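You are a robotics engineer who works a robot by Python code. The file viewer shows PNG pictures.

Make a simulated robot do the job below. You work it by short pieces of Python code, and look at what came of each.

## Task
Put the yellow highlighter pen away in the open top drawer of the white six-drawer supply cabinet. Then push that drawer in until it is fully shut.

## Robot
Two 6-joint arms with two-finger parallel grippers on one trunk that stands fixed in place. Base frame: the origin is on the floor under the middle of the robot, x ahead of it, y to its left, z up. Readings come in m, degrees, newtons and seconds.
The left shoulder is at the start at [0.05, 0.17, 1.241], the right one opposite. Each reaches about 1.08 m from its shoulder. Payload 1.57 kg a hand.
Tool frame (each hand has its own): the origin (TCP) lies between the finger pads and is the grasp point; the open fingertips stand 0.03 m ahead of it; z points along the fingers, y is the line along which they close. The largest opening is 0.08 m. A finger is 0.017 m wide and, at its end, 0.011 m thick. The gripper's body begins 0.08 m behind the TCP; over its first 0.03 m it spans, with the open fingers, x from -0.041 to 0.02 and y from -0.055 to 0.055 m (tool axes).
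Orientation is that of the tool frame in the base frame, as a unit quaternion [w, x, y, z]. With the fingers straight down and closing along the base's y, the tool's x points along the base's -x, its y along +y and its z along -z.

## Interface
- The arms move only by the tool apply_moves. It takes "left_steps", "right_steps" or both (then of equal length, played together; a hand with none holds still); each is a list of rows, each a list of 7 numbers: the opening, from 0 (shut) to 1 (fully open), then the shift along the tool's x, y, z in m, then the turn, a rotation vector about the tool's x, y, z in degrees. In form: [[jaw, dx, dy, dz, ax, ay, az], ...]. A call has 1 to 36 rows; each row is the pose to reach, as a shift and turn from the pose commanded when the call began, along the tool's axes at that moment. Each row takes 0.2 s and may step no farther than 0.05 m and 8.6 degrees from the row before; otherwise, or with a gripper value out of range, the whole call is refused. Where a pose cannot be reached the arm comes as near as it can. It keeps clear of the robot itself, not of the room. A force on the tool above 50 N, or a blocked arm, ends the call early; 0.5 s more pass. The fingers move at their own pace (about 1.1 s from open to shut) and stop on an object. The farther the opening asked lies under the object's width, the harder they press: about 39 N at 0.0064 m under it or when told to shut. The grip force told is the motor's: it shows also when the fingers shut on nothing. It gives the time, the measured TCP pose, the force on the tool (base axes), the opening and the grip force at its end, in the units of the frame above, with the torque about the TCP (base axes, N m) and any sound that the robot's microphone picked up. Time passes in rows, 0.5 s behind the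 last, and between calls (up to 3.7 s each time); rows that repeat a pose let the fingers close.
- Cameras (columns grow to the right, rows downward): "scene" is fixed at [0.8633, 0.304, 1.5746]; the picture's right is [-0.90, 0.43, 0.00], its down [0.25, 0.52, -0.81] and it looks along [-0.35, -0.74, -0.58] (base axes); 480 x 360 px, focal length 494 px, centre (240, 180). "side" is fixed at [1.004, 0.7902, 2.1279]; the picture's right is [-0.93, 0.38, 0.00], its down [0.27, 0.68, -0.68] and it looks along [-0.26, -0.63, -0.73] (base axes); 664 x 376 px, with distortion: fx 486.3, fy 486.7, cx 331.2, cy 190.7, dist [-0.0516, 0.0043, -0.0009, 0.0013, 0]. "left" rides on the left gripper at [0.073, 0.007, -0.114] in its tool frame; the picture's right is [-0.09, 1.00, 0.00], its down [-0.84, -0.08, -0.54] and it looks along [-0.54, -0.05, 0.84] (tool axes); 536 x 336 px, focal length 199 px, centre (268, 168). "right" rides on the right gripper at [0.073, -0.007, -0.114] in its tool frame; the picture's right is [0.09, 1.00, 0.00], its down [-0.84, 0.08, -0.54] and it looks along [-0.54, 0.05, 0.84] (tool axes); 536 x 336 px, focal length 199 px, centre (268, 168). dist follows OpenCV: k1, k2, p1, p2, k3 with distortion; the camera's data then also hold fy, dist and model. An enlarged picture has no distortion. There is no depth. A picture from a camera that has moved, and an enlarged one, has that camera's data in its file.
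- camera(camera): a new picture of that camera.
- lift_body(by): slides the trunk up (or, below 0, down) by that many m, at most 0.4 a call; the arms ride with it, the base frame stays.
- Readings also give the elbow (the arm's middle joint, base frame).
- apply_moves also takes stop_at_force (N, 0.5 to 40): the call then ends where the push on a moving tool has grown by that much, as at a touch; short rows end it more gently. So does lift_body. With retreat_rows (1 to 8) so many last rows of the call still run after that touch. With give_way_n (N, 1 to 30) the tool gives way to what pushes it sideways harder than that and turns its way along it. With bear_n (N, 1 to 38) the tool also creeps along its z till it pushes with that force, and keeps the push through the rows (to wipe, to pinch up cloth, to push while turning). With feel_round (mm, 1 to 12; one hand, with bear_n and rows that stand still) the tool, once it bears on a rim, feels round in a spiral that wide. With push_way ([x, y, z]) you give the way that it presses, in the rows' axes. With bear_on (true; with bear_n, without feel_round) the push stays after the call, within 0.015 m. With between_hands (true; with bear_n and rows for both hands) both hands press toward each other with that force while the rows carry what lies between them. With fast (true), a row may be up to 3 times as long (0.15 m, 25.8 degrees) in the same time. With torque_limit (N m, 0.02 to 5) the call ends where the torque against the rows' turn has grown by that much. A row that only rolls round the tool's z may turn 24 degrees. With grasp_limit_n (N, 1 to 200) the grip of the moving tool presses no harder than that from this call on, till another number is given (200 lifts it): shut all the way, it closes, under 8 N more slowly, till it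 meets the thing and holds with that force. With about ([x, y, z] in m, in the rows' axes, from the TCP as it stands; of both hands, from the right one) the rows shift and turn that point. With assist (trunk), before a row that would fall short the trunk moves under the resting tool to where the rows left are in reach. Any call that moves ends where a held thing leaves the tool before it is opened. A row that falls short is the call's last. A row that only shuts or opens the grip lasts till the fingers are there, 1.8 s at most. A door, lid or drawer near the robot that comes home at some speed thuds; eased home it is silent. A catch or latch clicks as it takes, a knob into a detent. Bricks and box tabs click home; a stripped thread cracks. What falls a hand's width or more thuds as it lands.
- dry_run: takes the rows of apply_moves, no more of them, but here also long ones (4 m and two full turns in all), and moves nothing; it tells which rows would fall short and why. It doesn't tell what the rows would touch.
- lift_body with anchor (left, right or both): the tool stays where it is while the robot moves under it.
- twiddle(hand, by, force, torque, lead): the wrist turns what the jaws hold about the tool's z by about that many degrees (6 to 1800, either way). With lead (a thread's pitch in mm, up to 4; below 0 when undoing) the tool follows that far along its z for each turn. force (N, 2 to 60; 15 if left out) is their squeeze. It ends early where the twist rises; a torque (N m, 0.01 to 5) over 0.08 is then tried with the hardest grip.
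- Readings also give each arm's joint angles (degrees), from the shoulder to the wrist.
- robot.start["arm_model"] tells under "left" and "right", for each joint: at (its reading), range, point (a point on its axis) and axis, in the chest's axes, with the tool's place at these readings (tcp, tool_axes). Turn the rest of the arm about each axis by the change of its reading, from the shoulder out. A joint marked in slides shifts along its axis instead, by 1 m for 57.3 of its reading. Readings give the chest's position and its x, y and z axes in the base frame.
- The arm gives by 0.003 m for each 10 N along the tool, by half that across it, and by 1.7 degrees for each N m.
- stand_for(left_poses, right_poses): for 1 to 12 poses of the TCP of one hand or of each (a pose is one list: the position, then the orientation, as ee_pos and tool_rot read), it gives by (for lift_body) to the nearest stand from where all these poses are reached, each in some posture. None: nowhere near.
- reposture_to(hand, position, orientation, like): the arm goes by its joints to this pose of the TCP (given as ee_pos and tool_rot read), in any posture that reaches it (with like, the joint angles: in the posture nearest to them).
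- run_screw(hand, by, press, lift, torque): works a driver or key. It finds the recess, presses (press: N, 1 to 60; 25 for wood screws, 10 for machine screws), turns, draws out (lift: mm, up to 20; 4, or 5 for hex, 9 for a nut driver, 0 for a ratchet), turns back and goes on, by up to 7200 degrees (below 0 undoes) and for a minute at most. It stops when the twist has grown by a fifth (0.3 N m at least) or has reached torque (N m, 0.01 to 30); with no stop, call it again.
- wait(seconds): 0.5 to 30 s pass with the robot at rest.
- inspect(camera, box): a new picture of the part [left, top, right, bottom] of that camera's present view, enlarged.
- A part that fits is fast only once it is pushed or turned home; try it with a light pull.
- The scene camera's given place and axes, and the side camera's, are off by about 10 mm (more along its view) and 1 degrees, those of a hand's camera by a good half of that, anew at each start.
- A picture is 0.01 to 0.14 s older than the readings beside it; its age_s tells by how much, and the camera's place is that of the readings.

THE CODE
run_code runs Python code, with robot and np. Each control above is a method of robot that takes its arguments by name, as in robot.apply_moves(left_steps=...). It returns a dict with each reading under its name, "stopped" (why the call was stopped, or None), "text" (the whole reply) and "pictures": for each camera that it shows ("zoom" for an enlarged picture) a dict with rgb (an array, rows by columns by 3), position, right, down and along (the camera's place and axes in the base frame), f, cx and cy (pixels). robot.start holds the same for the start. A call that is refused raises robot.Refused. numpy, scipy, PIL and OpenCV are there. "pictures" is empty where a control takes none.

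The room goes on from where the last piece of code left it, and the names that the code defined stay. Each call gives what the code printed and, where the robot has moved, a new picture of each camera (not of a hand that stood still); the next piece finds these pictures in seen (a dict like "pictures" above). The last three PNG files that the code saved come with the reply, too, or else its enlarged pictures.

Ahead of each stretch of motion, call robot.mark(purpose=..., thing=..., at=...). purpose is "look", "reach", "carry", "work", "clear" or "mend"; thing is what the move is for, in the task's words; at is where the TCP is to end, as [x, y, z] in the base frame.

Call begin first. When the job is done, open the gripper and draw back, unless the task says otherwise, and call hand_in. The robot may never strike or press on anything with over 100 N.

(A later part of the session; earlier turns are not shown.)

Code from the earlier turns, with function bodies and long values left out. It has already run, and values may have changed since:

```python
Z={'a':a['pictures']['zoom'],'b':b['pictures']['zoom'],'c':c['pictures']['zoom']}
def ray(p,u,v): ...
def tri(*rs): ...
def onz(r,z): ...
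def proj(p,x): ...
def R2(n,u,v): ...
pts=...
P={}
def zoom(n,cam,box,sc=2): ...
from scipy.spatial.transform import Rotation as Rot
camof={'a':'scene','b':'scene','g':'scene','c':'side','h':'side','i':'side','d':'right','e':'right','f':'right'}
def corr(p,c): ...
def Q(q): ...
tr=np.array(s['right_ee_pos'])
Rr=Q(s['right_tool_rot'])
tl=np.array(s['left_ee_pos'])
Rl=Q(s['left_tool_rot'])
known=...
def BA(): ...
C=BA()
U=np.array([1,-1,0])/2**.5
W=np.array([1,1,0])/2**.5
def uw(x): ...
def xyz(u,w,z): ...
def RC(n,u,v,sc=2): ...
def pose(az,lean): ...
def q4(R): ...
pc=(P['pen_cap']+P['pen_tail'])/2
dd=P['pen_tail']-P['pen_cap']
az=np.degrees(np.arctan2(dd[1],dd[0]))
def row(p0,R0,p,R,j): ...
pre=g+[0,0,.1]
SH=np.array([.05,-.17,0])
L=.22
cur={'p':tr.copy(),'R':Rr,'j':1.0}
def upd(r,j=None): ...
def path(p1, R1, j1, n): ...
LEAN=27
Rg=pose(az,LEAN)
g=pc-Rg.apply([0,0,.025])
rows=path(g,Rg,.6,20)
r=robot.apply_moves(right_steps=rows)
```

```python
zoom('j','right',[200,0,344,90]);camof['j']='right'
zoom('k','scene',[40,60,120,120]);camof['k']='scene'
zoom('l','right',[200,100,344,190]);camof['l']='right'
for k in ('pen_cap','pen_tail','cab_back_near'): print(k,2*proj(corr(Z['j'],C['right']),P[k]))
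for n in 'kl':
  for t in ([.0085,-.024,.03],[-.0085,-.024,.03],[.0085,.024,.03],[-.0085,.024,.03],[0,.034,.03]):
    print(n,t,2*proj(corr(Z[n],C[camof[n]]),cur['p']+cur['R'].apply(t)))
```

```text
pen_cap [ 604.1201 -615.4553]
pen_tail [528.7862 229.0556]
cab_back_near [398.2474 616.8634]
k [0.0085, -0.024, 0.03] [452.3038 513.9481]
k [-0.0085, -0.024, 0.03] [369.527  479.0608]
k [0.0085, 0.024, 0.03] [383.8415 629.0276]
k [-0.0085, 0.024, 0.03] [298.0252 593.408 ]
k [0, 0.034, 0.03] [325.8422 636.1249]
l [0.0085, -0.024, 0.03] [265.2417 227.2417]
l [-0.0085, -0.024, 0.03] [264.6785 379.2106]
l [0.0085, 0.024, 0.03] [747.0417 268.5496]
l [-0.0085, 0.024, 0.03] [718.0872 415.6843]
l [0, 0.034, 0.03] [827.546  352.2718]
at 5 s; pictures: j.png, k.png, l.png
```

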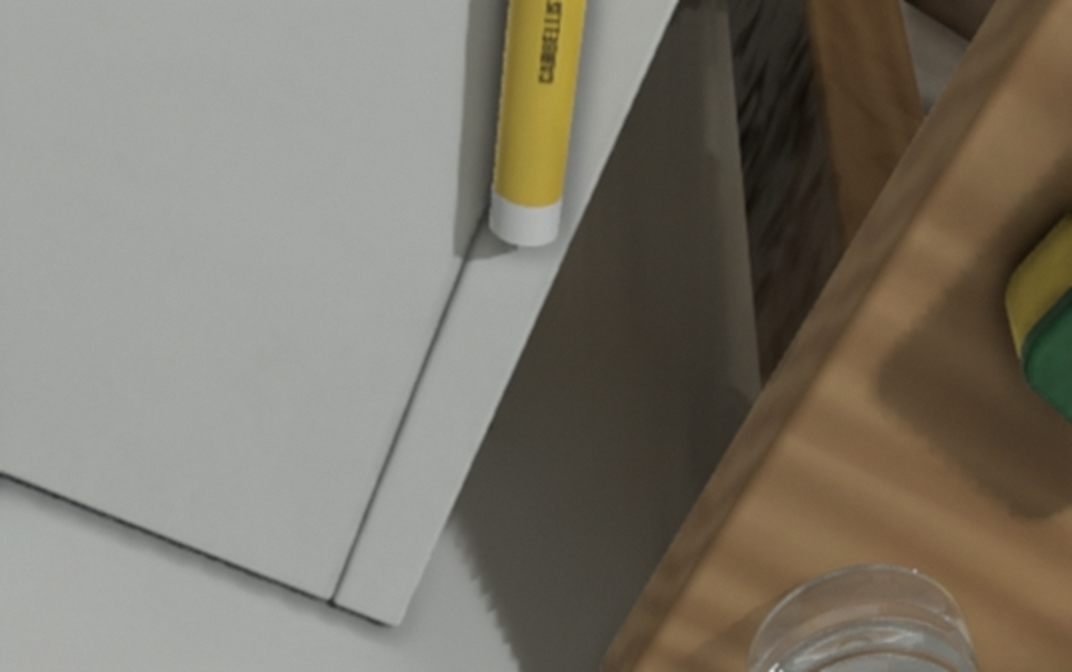

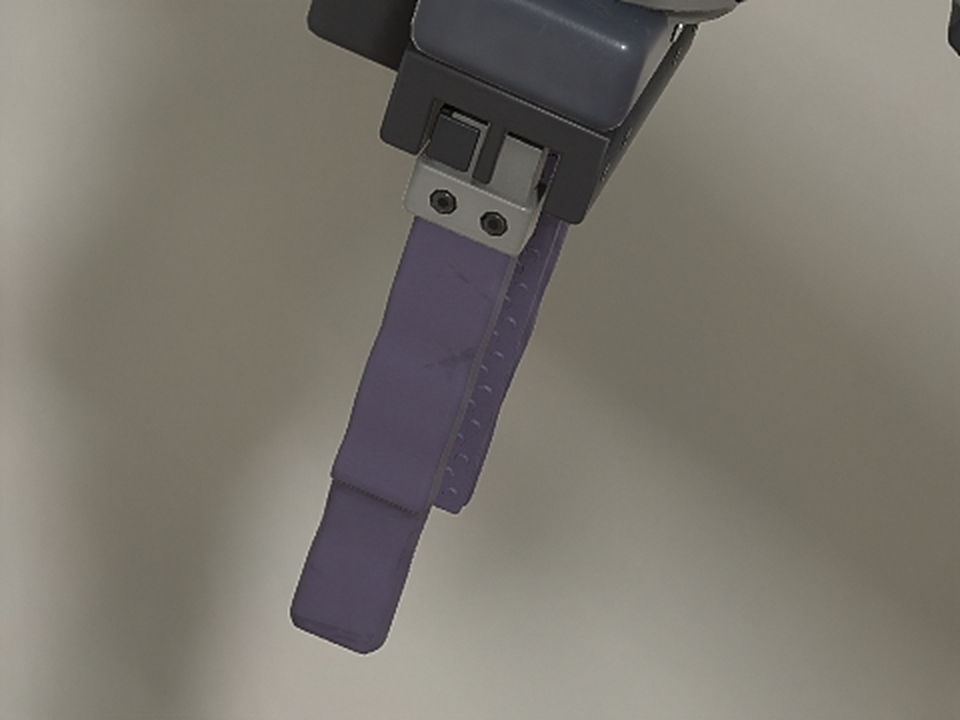

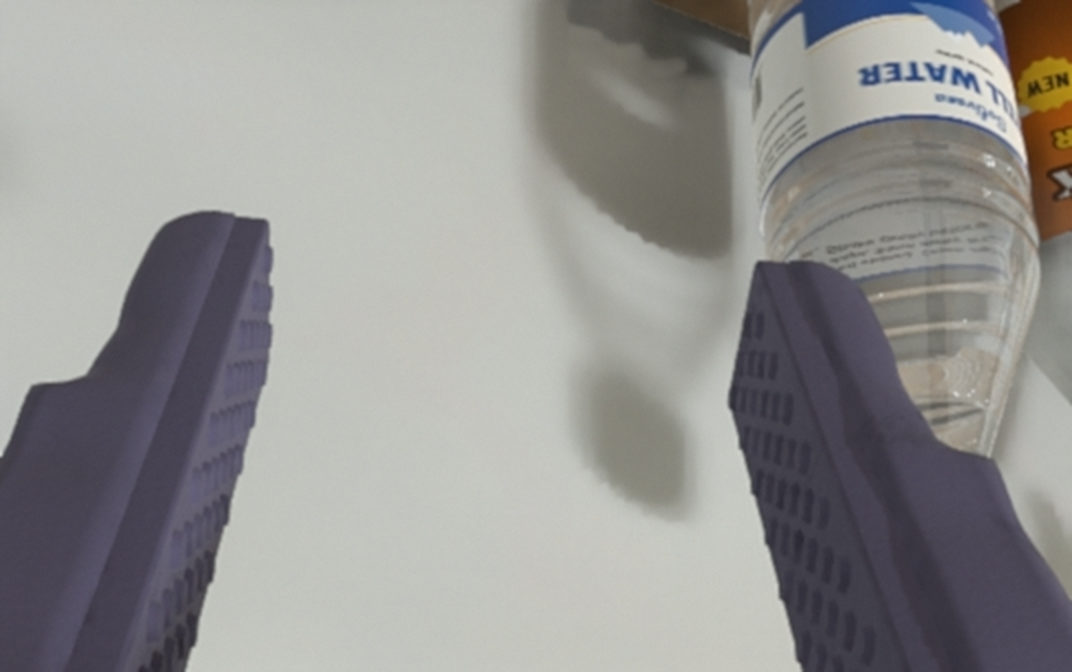

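```python
pts['pen_tail'].append(('j',524,230));pts['cab_back_near'].append(('j',402,624))
T=lambda t:cur['p']+cur['R'].apply(t)
known+=[('k',456,513,T([.0085,-.024,.03])),('k',331,640,T([0,.034,.03])),('l',268,220,T([.0085,-.024,.03])),('l',266,378,T([-.0085,-.024,.03])),('l',757,263,T([.0085,.024,.03])),('l',728,408,T([-.0085,.024,.03]))]
C=BA()
pc=(P['pen_cap']+P['pen_tail'])/2
print(pc, T([0,0,.025]), cur['R'].inv().apply((pc-T([0,0,.025]))*[1,1,0]))
print('dia',np.linalg.norm(onz(RC('j',494,190),.728)-onz(RC('j',563,196),.728)))
if np.linalg.norm((pc-T([0,0,.025]))[:2])<.005:
    r=robot.lift_body(by=-0.26);upd(r)
```

```text
cab_front_near [ 0.6337 -0.6217  0.7179] [[-0.0, -1.0], [-0.0, -1.0], [2.0, 1.0]]
cab_front_near_in [ 0.6187 -0.6371  0.7182] [[0.0, -1.0], [-0.0, -0.0], [0.0, 1.0]]
cab_front_far [ 0.3818 -0.8735  0.7186] [[-0.0, 2.0], [-1.0, -0.0]]
cab_back_far [ 0.6757 -1.1692  0.7186] [[-0.0, -0.0], [-1.0, -0.0], [1.0, -3.0]]
cab_back_near [ 0.929  -0.9149  0.7188] [[-1.0, -0.0], [-2.0, 2.0], [-1.0, -2.0]]
pen_cap [ 0.7245 -0.7849  0.7263] [[-0.0, 1.0], [1.0, 1.0], [-1.0, 1.0]]
pen_tail [ 0.8369 -0.8402  0.7262] [[1.0, 0.0], [0.0, -1.0], [0.0, 1.0]]
front_far_top_out [ 0.1925 -0.6617  0.6912] [[8.0, 1.0], [8.0, 0.0], [-8.0, 7.0]]
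front_near_top_out [ 0.4191 -0.4434  0.6912] [[1.0, 1.0], [-2.0, -2.0]]
h_far [ 0.2689 -0.5877  0.6421] [[-2.0, 0.0], [-1.0, -0.0], [2.0, -2.0]]
h_near [ 0.3456 -0.5106  0.6418] [[-1.0, -1.0], [-1.0, 0.0], [2.0, -1.0]]
red1_cap [ 0.3963 -0.6796  0.6108] [[-1.0, -0.0], [0.0, 0.0], [0.0, -0.0]]
red2_cap [ 0.3296 -0.6109  0.6108] [[-1.0, -0.0], [-0.0, 0.0], [1.0, -1.0]]
green_tail [ 0.5873 -0.7085  0.6131] [[1.0, 1.0], [1.0, 0.0], [-2.0, 2.0]]
tag_corner [ 0.6373 -0.5036  0.7494] [[1.0, 1.0], [-0.0, -1.0], [-1.0, 1.0]]
tag_corner2 [ 0.6851 -0.456   0.7496] [[-0.0, -1.0], [-0.0, 1.0], [0.0, -1.0]]
g [ 1. -0.]
g [-3. -1.]
h [2. 0.]
h [-1. -1.]
i [9. 1.]
i [-7. -1.]
d [ 2. -7.]
d [3. 2.]
d [ 4. -7.]
d [2. 1.]
k [1. 2.]
k [-1. -2.]
l [-0.  2.]
l [ 1. -2.]
l [-5.  1.]
l [-5.  4.]
scene [-0.0002  0.0016 -0.0035] [-1.0326 -0.3016 -0.263 ]
side [-0.0024 -0.003  -0.0019] [ 0.2598 -0.5687 -0.3241]
right [0.     0.0031 0.0082] [-0.3969  0.1235  0.0869]
20.71976930491578
[ 0.7807 -0.8125  0.7263] [ 0.7808 -0.8108  1.0213] [-0.0007 -0.0016  0.0003]
dia 0.015894096904442302
time: 7.8
left_ee_pos: [0.7931, 0.1684, 0.7598]
left_tool_rot: [-0.001, 0.0, 1.0, 0.001]
left_contact_force: [0.9, 0.1, -0.1]
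left_ft_torque: [-0.04, 0.02, 0.0]
left_finger_gap: 0.08
left_grip_force: 0.0
left_joint angles: [0.0, 0.0, 8.9, 10.7, 0.0, -90.0, 0.0]
left_elbow: [0.6909, 0.172, 0.9797]
right_ee_pos: [0.7702, -0.8062, 0.782]
right_tool_rot: [0.229, 0.219, 0.947, -0.052]
right_contact_force: [0.8, 0.6, 0.8]
right_ft_torque: [-0.03, -0.03, 0.03]
right_finger_gap: 0.048
right_grip_force: 0.1
right_joint angles: [43.3, 0.0, 13.5, 13.1, 8.7, -64.2, -19.3]
right_elbow: [0.6056, -0.6938, 0.9801]
trunk travel left (down, up): [-0.486, 0.484]
chest position: [0.0015, -0.0017, 0.981]
chest axes: [[1.0, 0.0, -0.0009], [0.0, 1.0, 0.0009], [0.0009, -0.0009, 1.0]]
at 8 s; pictures: scene, right, left, side
```

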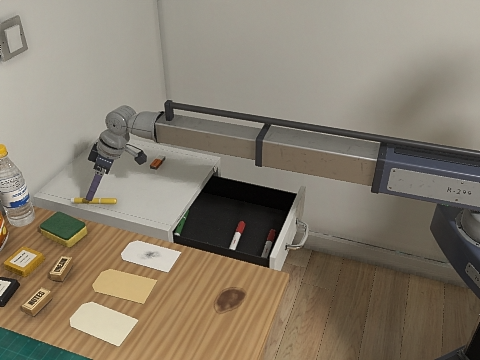

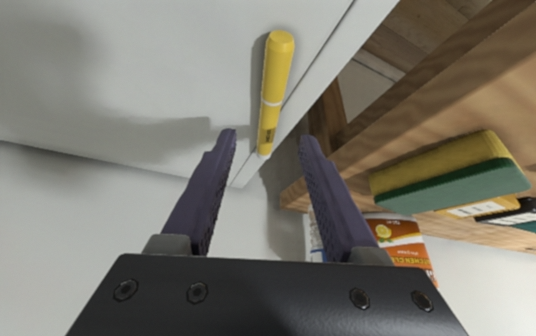

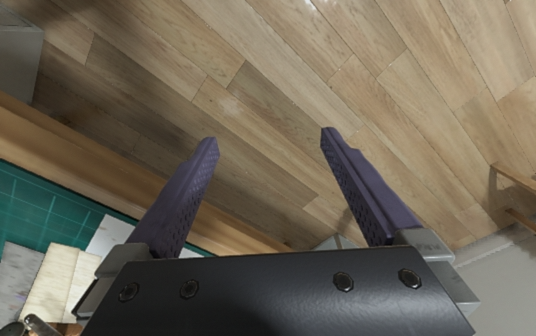

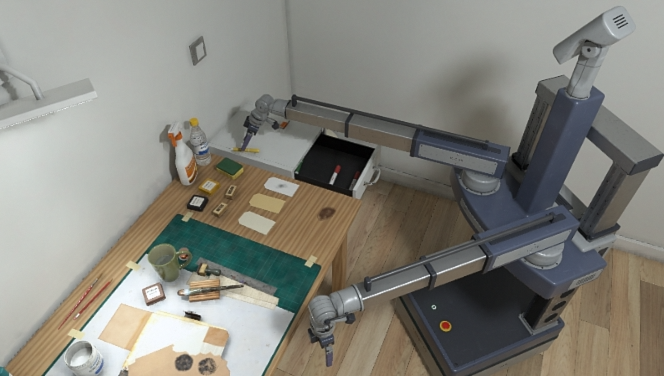

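```python
zoom('m','right',[130,20,410,196]);camof['m']='right'
zoom('n','scene',[55,165,135,225]);camof['n']='scene'
for k in ('pen_cap','pen_tail','cab_back_near'): print(k,2*proj(corr(Z['m'],C['right']),P[k]))
print(2*proj(corr(Z['n'],C['scene']),T([0,.034,.03])))
print(T([.0085,0,.03]),T([0,0,.025]))
```

```text
pen_cap [570.713   35.4559]
pen_tail [512.0299 512.6047]
cab_back_near [431.87   644.6866]
[397.1117 429.3002]
[ 0.7757 -0.8088  0.7514] [ 0.7805 -0.8112  0.7598]
at 8 s; pictures: m.png, n.png
```

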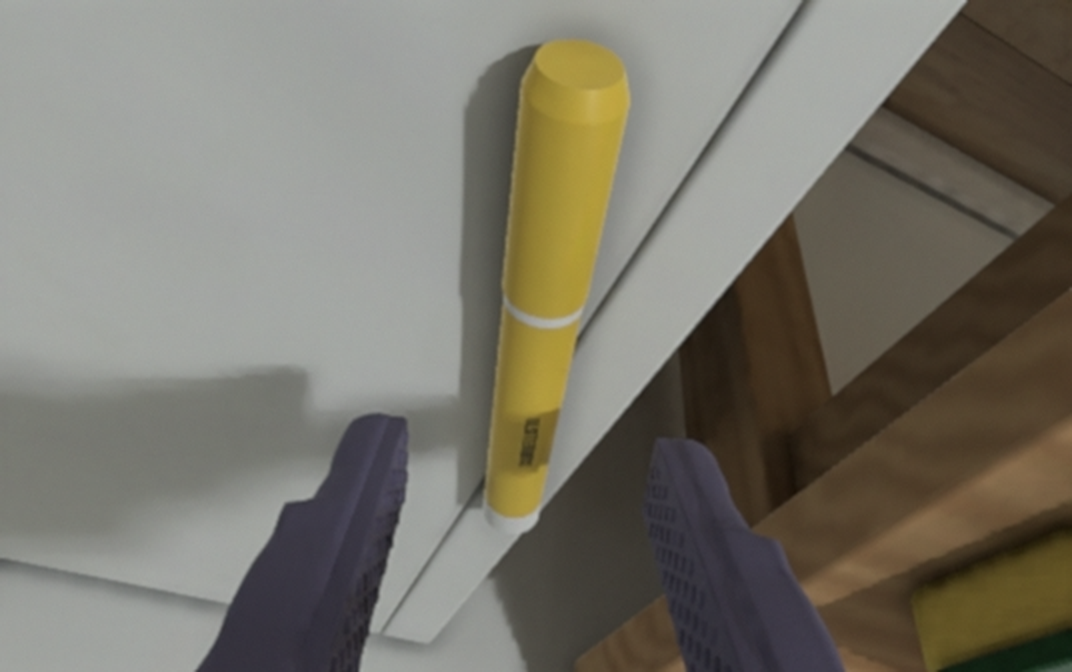

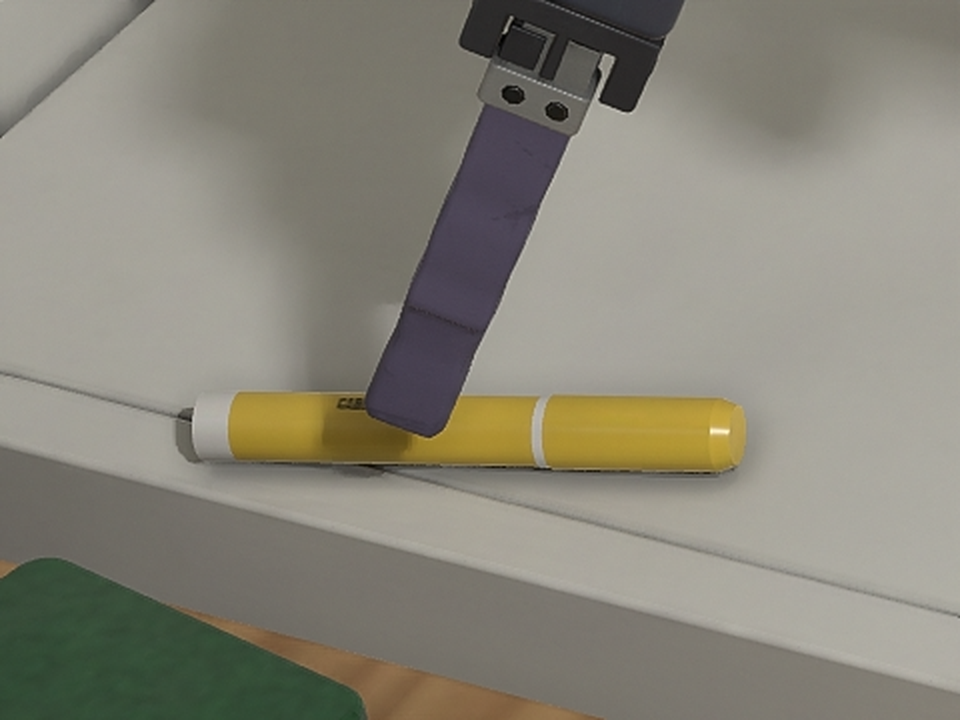

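```python
pts['pen_cap']=[('n',736,437),('m',579,64),('c',408,382)]
pts['pen_tail']=[('n',198,427),('m',512,515),('j',524,230),('c',233,374)]
pts['cab_back_near'].append(('m',428,643))
known+=[('n',400,426,T([0,.034,.03]))]
C=BA()
pc=(P['pen_cap']+P['pen_tail'])/2
print(pc, T([0,0,.025]), cur['R'].inv().apply((pc-T([0,0,.025]))*[1,1,0]))
```

```text
cab_front_near [ 0.6343 -0.6214  0.7183] [[-0.0, -1.0], [-0.0, -1.0], [2.0, 0.0]]
cab_front_near_in [ 0.6193 -0.6367  0.7185] [[0.0, -0.0], [-0.0, 0.0], [-0.0, 1.0]]
cab_front_far [ 0.3824 -0.8735  0.7188] [[-0.0, 2.0], [-1.0, -1.0]]
cab_back_far [ 0.6765 -1.1695  0.7189] [[-0.0, -0.0], [-1.0, -0.0], [1.0, -3.0]]
cab_back_near [ 0.9294 -0.9156  0.7187] [[0.0, -0.0], [-2.0, 2.0], [-2.0, -1.0], [2.0, 1.0]]
pen_cap [ 0.7275 -0.7846  0.7275] [[-5.0, -1.0], [0.0, -2.0], [0.0, 1.0]]
pen_tail [ 0.8366 -0.84    0.7271] [[-0.0, -0.0], [-0.0, -1.0], [1.0, 1.0], [2.0, -1.0]]
front_far_top_out [ 0.1928 -0.662   0.6908] [[8.0, 1.0], [8.0, 0.0], [-9.0, 7.0]]
front_near_top_out [ 0.4194 -0.4436  0.6908] [[1.0, 1.0], [-2.0, -2.0]]
h_far [ 0.2694 -0.5876  0.642 ] [[-2.0, 0.0], [-1.0, -0.0], [1.0, -2.0]]
h_near [ 0.3461 -0.5104  0.6418] [[-0.0, -1.0], [-1.0, 0.0], [1.0, -1.0]]
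red1_cap [ 0.3969 -0.6796  0.6108] [[-0.0, -0.0], [0.0, 0.0], [0.0, -0.0]]
red2_cap [ 0.3302 -0.6109  0.6108] [[-1.0, -0.0], [-0.0, 0.0], [1.0, -1.0]]
green_tail [ 0.588  -0.7081  0.6136] [[1.0, 1.0], [1.0, 0.0], [-2.0, 2.0]]
tag_corner [ 0.6379 -0.503   0.7501] [[1.0, 1.0], [-0.0, -1.0], [-1.0, 1.0]]
tag_corner2 [ 0.6856 -0.4554  0.7502] [[-0.0, -1.0], [-0.0, 1.0], [0.0, -0.0]]
g [ 1. -1.]
g [-2. -2.]
h [2. 0.]
h [-1. -1.]
i [9. 1.]
i [-7. -1.]
d [ 3. -6.]
d [4. 2.]
d [ 3. -6.]
d [1. 1.]
k [3. 4.]
k [ 1. -1.]
l [1. 3.]
l [ 2. -2.]
l [-6.  2.]
l [-6.  5.]
n [0. 4.]
scene [ 0.0011  0.0019 -0.0039] [-1.0273 -0.3744 -0.2185]
side [-0.0015 -0.0035 -0.0025] [ 0.2433 -0.6076 -0.2954]
right [0.     0.0029 0.0076] [-0.4708  0.1463  0.0265]
23.146640525768486
[ 0.7821 -0.8123  0.7273] [ 0.7805 -0.8112  0.7598] [-0.0017 -0.0003  0.0009]
at 8 s; pictures: none, as the robot has not moved
```

```python
robot.mark(purpose='reach',thing='yellow highlighter pen',at=[0.770,-0.806,0.752])
r=robot.lift_body(by=-0.0305,stop_at_force=6);upd(r)
print(T([.0085,0,.03]))
if r['stopped'] is None and abs(r['right_contact_force'][2])<4:
    r=robot.apply_moves(right_steps=[[0,0,0,0,0,0,0]],grasp_limit_n=20);upd(r,0)
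zoom('n','scene',[55,165,135,225])
```

```text
time: 10.2
left_ee_pos: [0.7934, 0.1684, 0.7309]
left_tool_rot: [-0.001, 0.0, 1.0, 0.001]
left_contact_force: [0.3, -0.6, 1.2]
left_ft_torque: [0.0, -0.03, -0.01]
left_finger_gap: 0.08
left_grip_force: 0.1
left_joint angles: [0.0, 0.0, 8.9, 10.7, 0.0, -90.0, 0.0]
left_elbow: [0.6917, 0.1689, 0.9509]
right_ee_pos: [0.7701, -0.8059, 0.7527]
right_tool_rot: [0.227, 0.218, 0.948, -0.051]
right_contact_force: [-1.0, 0.5, -0.4]
right_ft_torque: [0.03, -0.01, 0.02]
right_finger_gap: 0.048
right_grip_force: 0.0
right_joint angles: [43.2, 0.0, 13.5, 13.1, 8.7, -64.3, -19.2]
right_elbow: [0.6051, -0.6883, 0.9513]
trunk travel left (down, up): [-0.455, 0.515]
chest position: [0.0021, 0.0003, 0.9496]
chest axes: [[1.0, 0.0, -0.0009], [0.0, 1.0, 0.0009], [0.0009, -0.0009, 1.0]]
[ 0.7755 -0.8085  0.7221]
time: 12.4
left_ee_pos: [0.7934, 0.1684, 0.731]
left_tool_rot: [-0.001, 0.0, 1.0, 0.001]
left_contact_force: [-0.5, 0.6, -0.2]
left_mean force: [-0.15, 0.04, 0.01]
left_ft_torque: [-0.02, -0.03, -0.03]
left_finger_gap: 0.08
left_grip_force: 0.1
left_joint angles: [0.0, 0.0, 8.9, 10.7, 0.0, -90.0, 0.0]
left_elbow: [0.6917, 0.1689, 0.9509]
right_ee_pos: [0.7703, -0.8055, 0.7528]
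right_tool_rot: [0.228, 0.219, 0.947, -0.051]
right_contact_force: [-0.2, -1.2, -0.4]
right_mean force: [-0.01, -0.09, 0.2]
right_ft_torque: [-0.03, -0.02, 0.0]
right_finger_gap: 0.015
right_grip_force: 17.1
right_joint angles: [43.2, 0.0, 13.5, 13.1, 8.7, -64.4, -19.2]
right_elbow: [0.6076, -0.694, 0.9525]
right joints allow a turn about the tool's z of: [190.0, -150.0]
trunk travel left (down, up): [-0.455, 0.515]
chest position: [0.0021, 0.0003, 0.9497]
chest axes: [[1.0, 0.0, -0.0008], [0.0, 1.0, 0.0008], [0.0008, -0.0008, 1.0]]
at 12 s; pictures: scene, right, left, side, n.png
```

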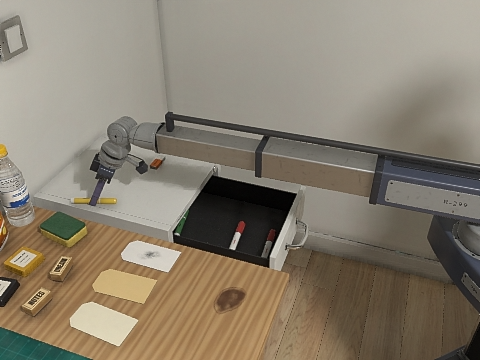

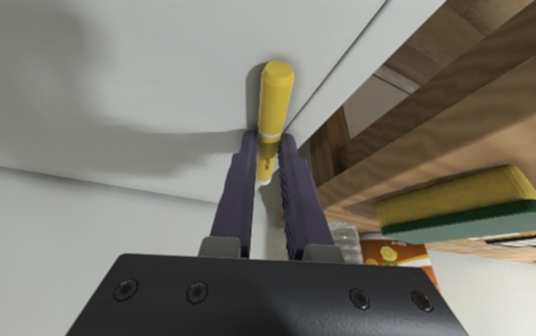

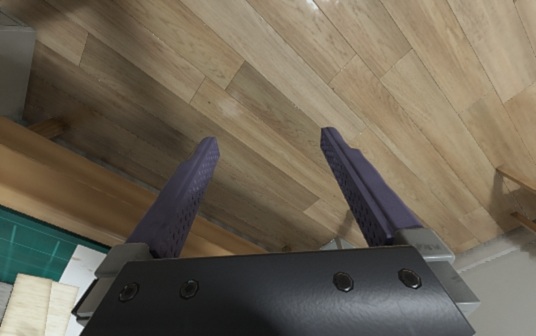

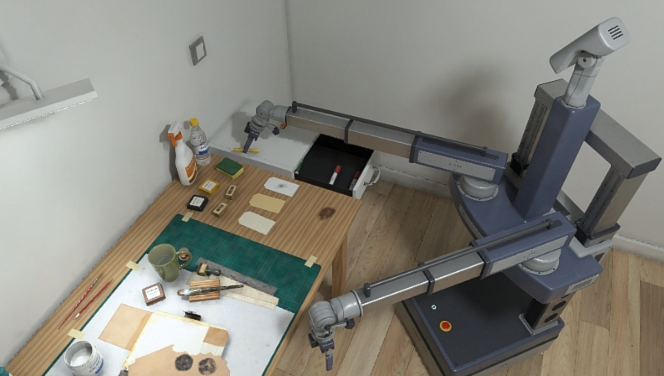

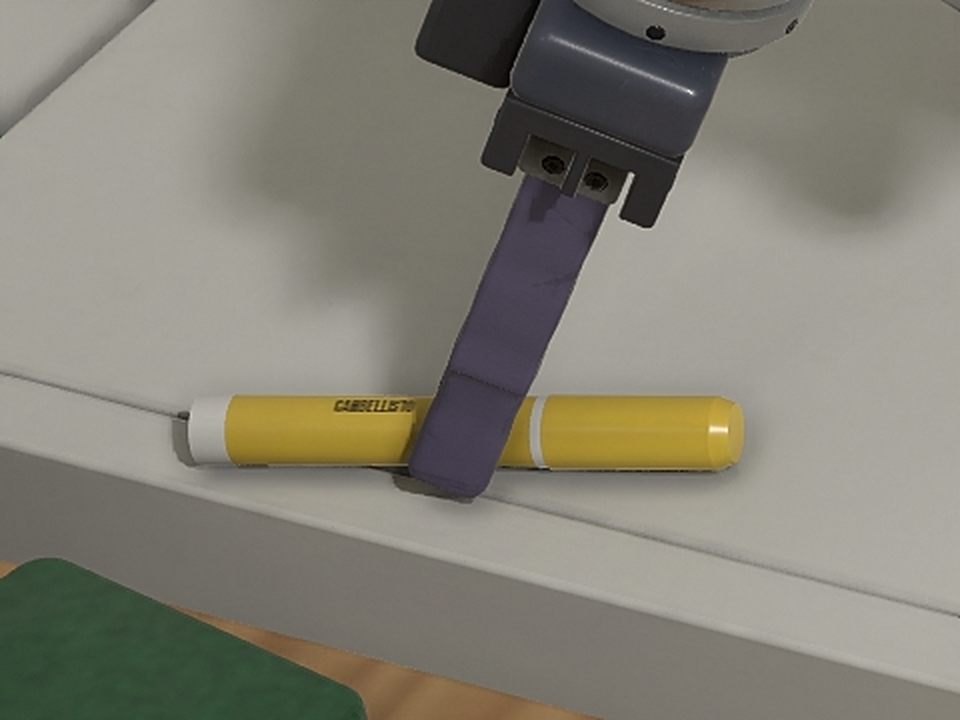

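```python
print('eraser',uw(onz(RC('c',568,215),.727)))
pen_in_tool=cur['R'].inv().apply(pc-cur['p']);print(pen_in_tool)
Rp=Rot.from_euler('z',-45-az,degrees=True)*cur['R']
pp=xyz(.80,-.255,.611)-Rp.apply(pen_in_tool)
robot.mark(purpose='carry',thing='yellow highlighter pen',at=[float(v) for v in pp])
r=robot.lift_body(by=0.045);upd(r)
if r['right_finger_gap']>0.012:
    rows=path(pp,Rp,0,15)
    t=robot.dry_run(right_steps=rows)['text'];print(t)
    if t.startswith('every'):
        r=robot.apply_moves(right_steps=rows);upd(r)
zoom('o','scene',[150,130,330,265])
```

```text
eraser [ 1.0526 -0.2479  0.727 ]
[-0.0005 -0.001   0.0289]
time: 13.6
left_ee_pos: [0.7925, 0.1694, 0.7735]
left_tool_rot: [-0.001, 0.0, 1.0, 0.001]
left_contact_force: [0.2, 0.7, 0.4]
left_ft_torque: [0.04, -0.02, 0.0]
left_finger_gap: 0.08
left_grip_force: 0.0
left_joint angles: [0.0, 0.0, 8.9, 10.7, 0.0, -90.0, 0.0]
left_elbow: [0.6911, 0.1688, 0.9969]
right_ee_pos: [0.7695, -0.8056, 0.7967]
right_tool_rot: [0.228, 0.219, 0.947, -0.051]
right_contact_force: [0.6, 0.5, 0.3]
right_ft_torque: [0.01, 0.01, 0.0]
right_finger_gap: 0.015
right_grip_force: 16.8
right_joint angles: [43.2, 0.0, 13.5, 13.1, 8.8, -64.4, -19.2]
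right_elbow: [0.6082, -0.6943, 0.993]
trunk travel left (down, up): [-0.5, 0.47]
chest position: [0.0016, -0.0008, 0.9941]
chest axes: [[1.0, 0.0, -0.0008], [0.0, 1.0, 0.0009], [0.0008, -0.0009, 1.0]]
every row is in reach
time: 17.6
left_ee_pos: [0.7926, 0.1696, 0.7739]
left_tool_rot: [0.0, 0.0, 1.0, 0.001]
left_contact_force: [-0.3, 1.0, -1.3]
left_ft_torque: [0.01, -0.01, -0.02]
left_finger_gap: 0.08
left_grip_force: 0.0
left_joint angles: [0.0, 0.0, 8.9, 10.7, 0.0, -90.0, 0.0]
left_elbow: [0.6954, 0.169, 0.9955]
right_ee_pos: [0.3762, -0.7367, 0.7984]
right_tool_rot: [0.216, 0.372, 0.898, -0.087]
right_contact_force: [0.4, 0.2, 0.1]
right_ft_torque: [0.0, 0.0, -0.03]
right_finger_gap: 0.015
right_grip_force: 17.7
right_joint angles: [62.8, 0.0, 4.7, 4.3, 9.2, -64.4, -19.9]
right_elbow: [0.2588, -0.5784, 0.9944]
right joints allow a turn about the tool's z of: [190.0, -150.0]
trunk travel left (down, up): [-0.5, 0.47]
chest position: [0.0011, -0.0006, 0.9941]
chest axes: [[1.0, 0.0, -0.0003], [0.0, 1.0, 0.0007], [0.0003, -0.0007, 1.0]]
at 18 s; pictures: scene, right, left, side, o.png
```

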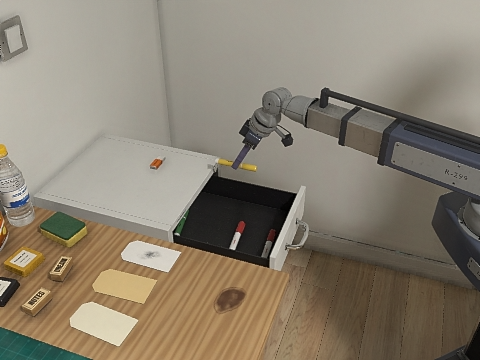

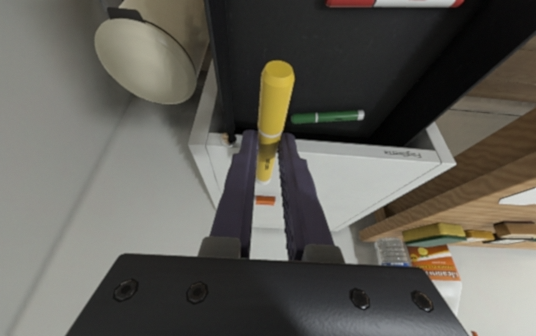

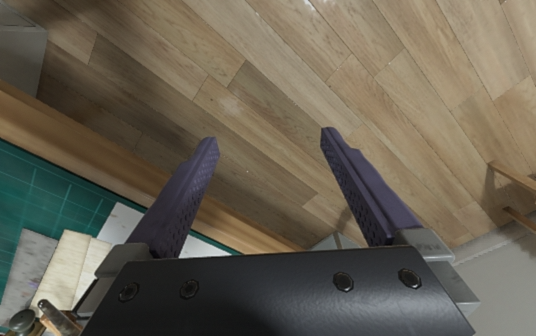

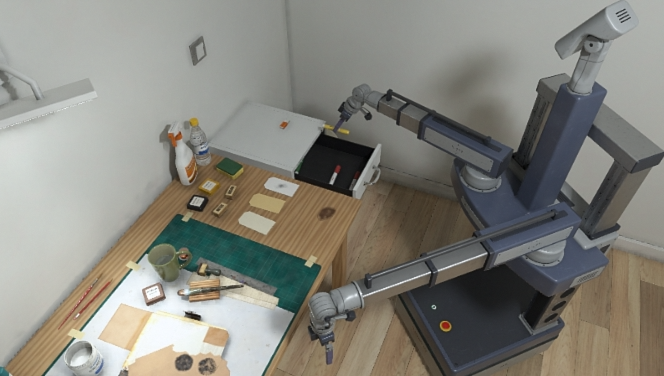

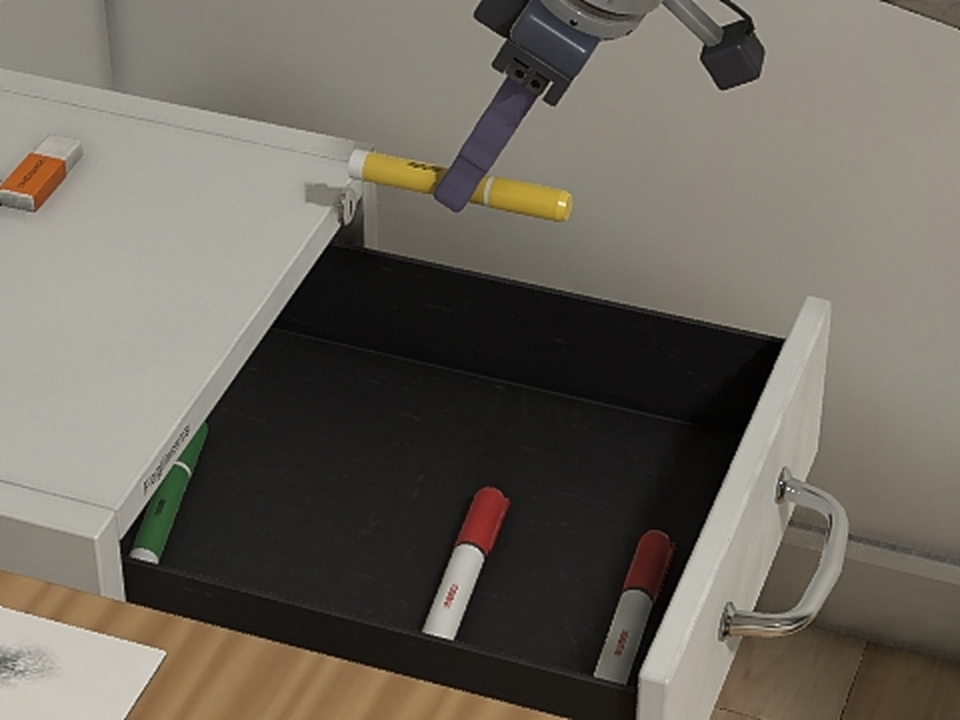

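```python
camof['o']='scene'
zoom('p','right',[270,80,390,155]);camof['p']='right'
zoom('q','scene',[160,200,220,245]);camof['q']='scene'
print('pen centre',uw(T(pen_in_tool)),'tail',uw(onz(RC('o',350,162),T(pen_in_tool)[2])),'cap',uw(onz(RC('o',571,207),T(pen_in_tool)[2])))
def onw(r,w):
    o,d=r;return o+d*(w-o@W)/(d@W)
print('cam',uw(T([.073,-.007,-.114])),[uw(onw(RC('o',*q),-.25)) for q in [(723,89),(760,78),(765,53)]])
```

```text
pen centre [ 0.8004 -0.2558  0.7729] tail [ 0.8625 -0.2552  0.7729] cap [ 0.7369 -0.2558  0.7729]
cam [ 0.6702 -0.2623  0.8669] [array([ 0.6575, -0.25  ,  0.8674]), array([ 0.6393, -0.25  ,  0.8778]), array([ 0.6377, -0.25  ,  0.8926])]
at 18 s; pictures: p.png, q.png
```

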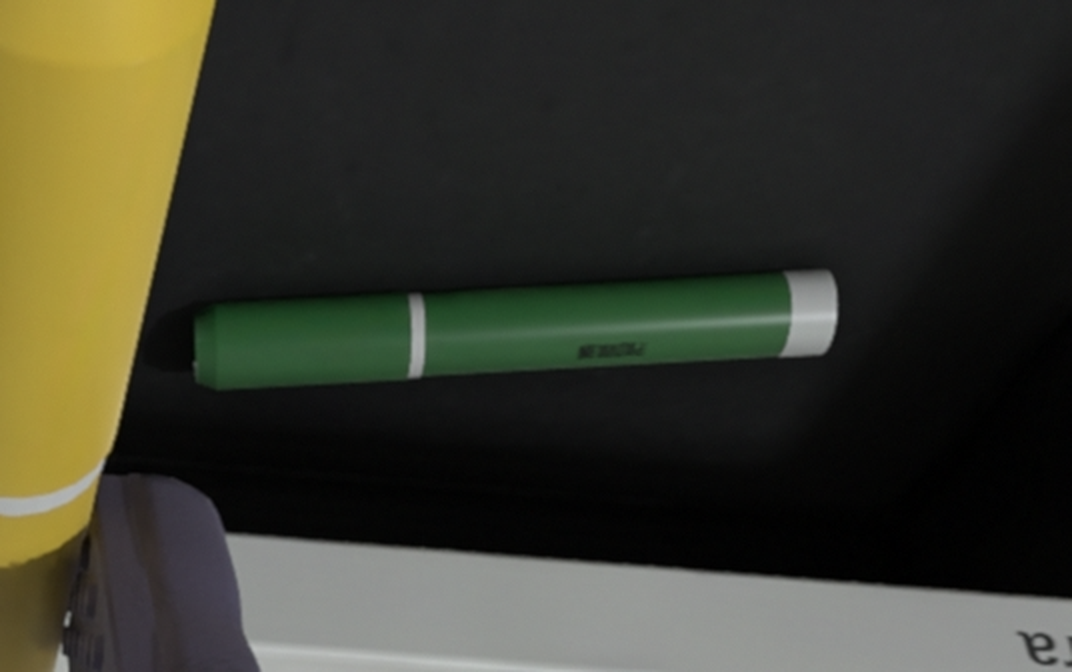

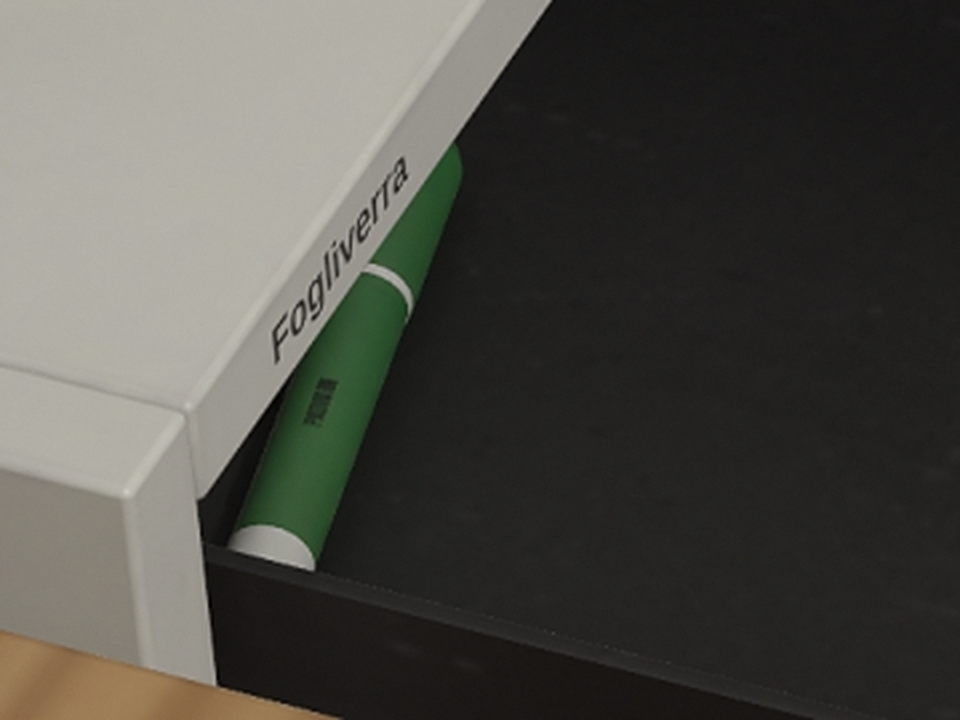

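```python
x,e=tri(RC('p',612,351),RC('q',321,402));print('top of green pen',uw(x),e)
floor=x[2]-.0155;print(floor)
if abs(floor-.603)<.005:
    r=robot.lift_body(by=float(floor+.034+.010-cur['p'][2]));upd(r)
    if r['stopped'] is None and np.linalg.norm(r['right_contact_force'])<3:
        r=robot.lift_body(by=float(floor+.034-.002-cur['p'][2]),stop_at_force=3);upd(r)
zoom('o','scene',[170,150,330,270])
```

```text
top of green pen [ 0.9259 -0.1245  0.6142] [np.float64(1.393937900881915e-05), np.float64(1.3939379009073207e-05)]
0.5987137651468131
time: 20.0
left_ee_pos: [0.7929, 0.17, 0.6194]
left_tool_rot: [0.0, 0.0, 1.0, 0.001]
left_contact_force: [0.3, 0.4, 0.4]
left_ft_torque: [0.01, 0.01, 0.02]
left_finger_gap: 0.08
left_grip_force: 0.0
left_joint angles: [0.0, 0.0, 8.9, 10.7, 0.0, -90.0, 0.0]
left_elbow: [0.6948, 0.173, 0.8413]
right_ee_pos: [0.3771, -0.7361, 0.6422]
right_tool_rot: [0.217, 0.372, 0.898, -0.088]
right_contact_force: [0.5, -1.0, -0.5]
right_ft_torque: [-0.02, 0.02, -0.01]
right_finger_gap: 0.015
right_grip_force: 17.3
right_joint angles: [62.7, 0.0, 4.7, 4.3, 9.0, -64.3, -19.8]
right_elbow: [0.2593, -0.5761, 0.8388]
trunk travel left (down, up): [-0.345, 0.625]
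chest position: [-0.0003, -0.0002, 0.8397]
chest axes: [[1.0, 0.0, -0.0003], [0.0, 1.0, 0.0007], [0.0003, -0.0007, 1.0]]
time: 21.6
left_ee_pos: [0.7926, 0.1692, 0.608]
left_tool_rot: [0.0, 0.0, 1.0, 0.001]
left_contact_force: [0.5, -0.1, -0.2]
left_ft_torque: [-0.02, 0.01, -0.02]
left_finger_gap: 0.08
left_grip_force: 0.1
left_joint angles: [-0.1, 0.0, 8.9, 10.7, 0.0, -90.0, 0.1]
left_elbow: [0.6896, 0.1654, 0.8315]
right_ee_pos: [0.376, -0.7367, 0.6314]
right_tool_rot: [0.217, 0.372, 0.898, -0.088]
right_contact_force: [0.9, -1.1, 2.3]
right_ft_torque: [0.05, 0.03, -0.01]
right_finger_gap: 0.015
right_grip_force: 17.5
right_joint angles: [62.7, 0.0, 4.7, 4.3, 9.0, -64.3, -19.8]
right_elbow: [0.2597, -0.5773, 0.8304]
trunk travel left (down, up): [-0.334, 0.636]
chest position: [0.0007, -0.0003, 0.8288]
chest axes: [[1.0, 0.0, -0.0002], [0.0, 1.0, 0.0005], [0.0002, -0.0005, 1.0]]
stopped: the force on the tool changed by as much as was asked; the commanded pose is now the measured one
at 22 s; pictures: scene, right, left, side, o.png
```

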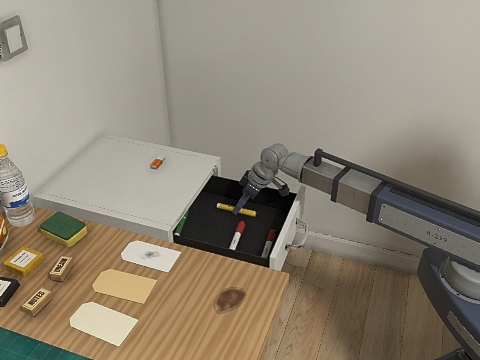

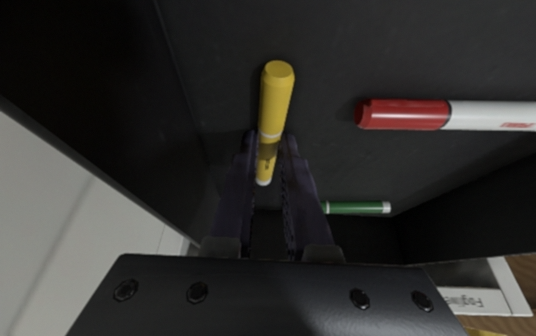

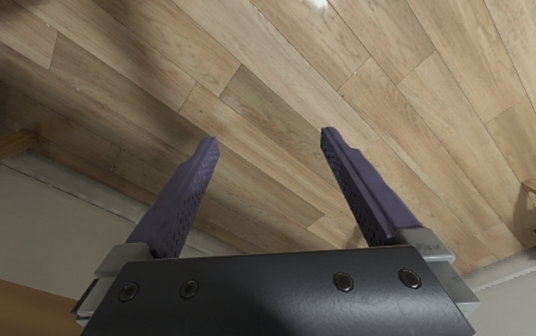

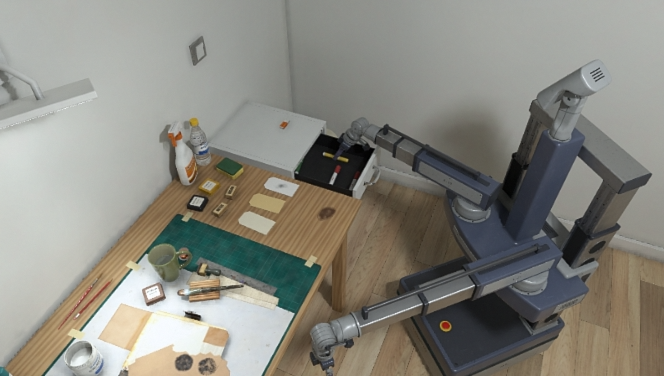

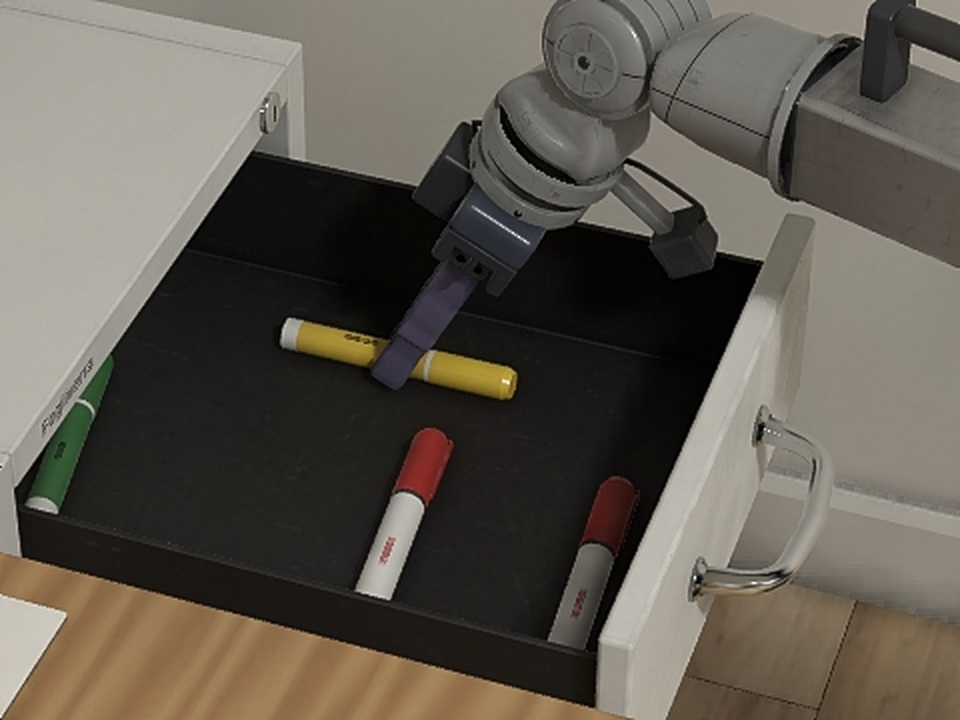

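```python
robot.mark(purpose='clear',thing='yellow highlighter pen',at=[float(v) for v in cur['p']+[0,0,.14]])
r=robot.apply_moves(right_steps=[[.45,0,0,0,0,0,0]]);upd(r,.45)
if r['right_finger_gap']>.03:
    r=robot.lift_body(by=.14);upd(r)
Rh=pose(-45,-4)
ph=xyz(.540,-.170,.656)
rows=path(ph,Rh,0.0,13)
print(robot.dry_run(right_steps=rows)['text'])
zoom('o','scene',[170,150,330,270])
```

```text
time: 22.4
left_ee_pos: [0.7926, 0.1691, 0.6079]
left_tool_rot: [0.0, 0.0, 1.0, 0.001]
left_contact_force: [0.2, 1.3, -1.0]
left_mean force: [0.33, 0.11, 0.05]
left_ft_torque: [0.01, 0.0, -0.02]
left_finger_gap: 0.08
left_grip_force: 0.0
left_joint angles: [-0.1, 0.0, 8.9, 10.7, 0.0, -90.0, 0.1]
left_elbow: [0.6925, 0.1692, 0.8257]
right_ee_pos: [0.3762, -0.7372, 0.6311]
right_tool_rot: [0.216, 0.373, 0.898, -0.088]
right_contact_force: [-0.8, 0.3, 0.4]
right_mean force: [0.14, 0.18, 0.76]
right_ft_torque: [-0.02, 0.04, -0.02]
right_finger_gap: 0.0358
right_grip_force: 0.1
right_joint angles: [62.7, 0.0, 4.7, 4.3, 9.0, -64.4, -19.8]
right_elbow: [0.2615, -0.58, 0.8288]
right joints allow a turn about the tool's z of: [190.0, -150.0]
trunk travel left (down, up): [-0.334, 0.636]
chest position: [0.0008, -0.0005, 0.8288]
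chest axes: [[1.0, 0.0, -0.0003], [0.0, 1.0, 0.0007], [0.0003, -0.0007, 1.0]]
time: 24.6
left_ee_pos: [0.7936, 0.1694, 0.7464]
left_tool_rot: [0.0, 0.0, 1.0, 0.001]
left_contact_force: [0.2, 0.5, -0.8]
left_ft_torque: [0.02, 0.02, -0.04]
left_finger_gap: 0.08
left_grip_force: 0.0
left_joint angles: [0.0, 0.0, 8.9, 10.7, 0.0, -90.0, 0.1]
left_elbow: [0.6931, 0.1703, 0.9699]
right_ee_pos: [0.3776, -0.7364, 0.7711]
right_tool_rot: [0.216, 0.373, 0.898, -0.088]
right_contact_force: [0.6, 0.5, -0.1]
right_ft_torque: [-0.03, 0.0, 0.02]
right_finger_gap: 0.0358
right_grip_force: 0.1
right_joint angles: [62.7, 0.0, 4.7, 4.3, 9.0, -64.4, -19.8]
right_elbow: [0.263, -0.5792, 0.9682]
trunk travel left (down, up): [-0.474, 0.496]
chest position: [0.0012, -0.0005, 0.9695]
chest axes: [[1.0, 0.0, -0.0004], [0.0, 1.0, 0.0007], [0.0004, -0.0007, 1.0]]
every row is in reach
at 25 s; pictures: scene, right, left, side, o.png
```

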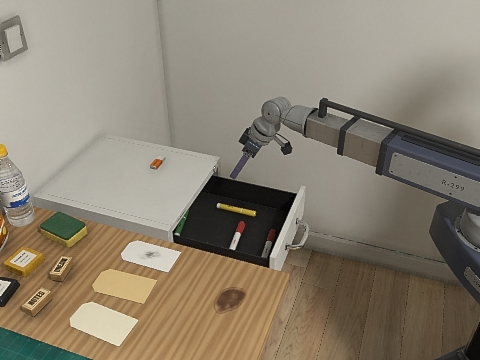

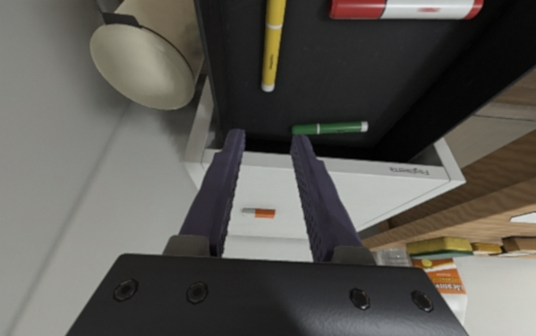

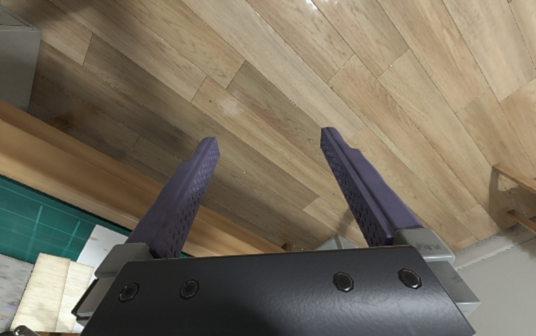

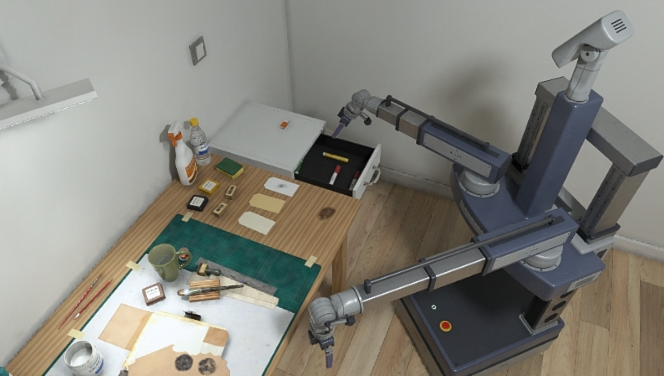

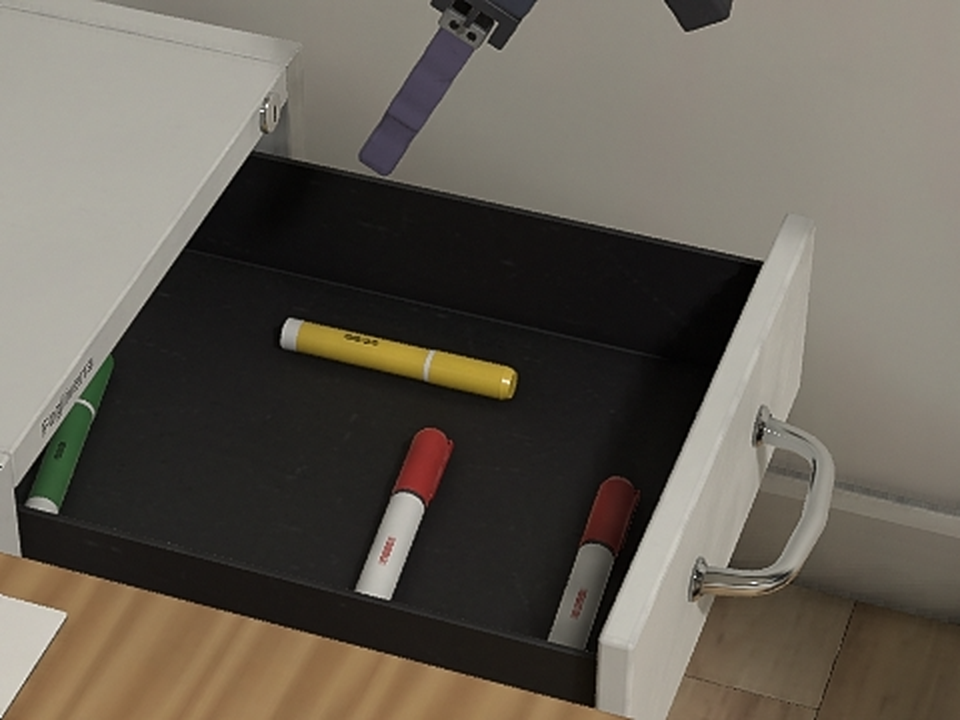

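```python
robot.mark(purpose='reach',thing='top drawer of the supply cabinet',at=[float(v) for v in ph])
r=robot.apply_moves(right_steps=rows);upd(r,0)
zoom('p','right',[150,0,390,150])
zoom('o','scene',[250,160,370,250])
print(uw(cur['p']),uw(T([-.0085,0,.03])))
for k in('h_far','h_near'):print(2*proj(corr(Z['p'],C['right']),P[k]))
```

```text
time: 28.0
left_ee_pos: [0.7935, 0.1696, 0.7464]
left_tool_rot: [0.0, 0.0, 1.0, 0.001]
left_contact_force: [0.9, -0.4, 0.8]
left_ft_torque: [-0.01, -0.01, -0.03]
left_finger_gap: 0.08
left_grip_force: 0.0
left_joint angles: [-0.1, 0.0, 8.9, 10.7, 0.0, -90.0, 0.1]
left_elbow: [0.6931, 0.1703, 0.9699]
right_ee_pos: [0.2608, -0.5034, 0.7484]
right_tool_rot: [-0.032, 0.383, 0.923, 0.013]
right_contact_force: [0.5, -0.1, 0.8]
right_ft_torque: [0.04, 0.0, 0.0]
right_finger_gap: 0.0012
right_grip_force: 0.1
right_joint angles: [57.2, 0.0, 0.3, 0.1, -0.9, -93.7, -12.2]
right_elbow: [0.2174, -0.4284, 0.9698]
right joints allow a turn about the tool's z of: [180.0, -160.0]
trunk travel left (down, up): [-0.474, 0.496]
chest position: [0.0011, -0.0002, 0.9695]
chest axes: [[1.0, 0.0, -0.0003], [0.0, 1.0, 0.0005], [0.0003, -0.0005, 1.0]]
[ 0.5404 -0.1715  0.7484] [ 0.5468 -0.1716  0.7179]
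[313.321  738.4224]
[695.5729 766.5127]
at 28 s; pictures: scene, right, side, p.png, o.png
```

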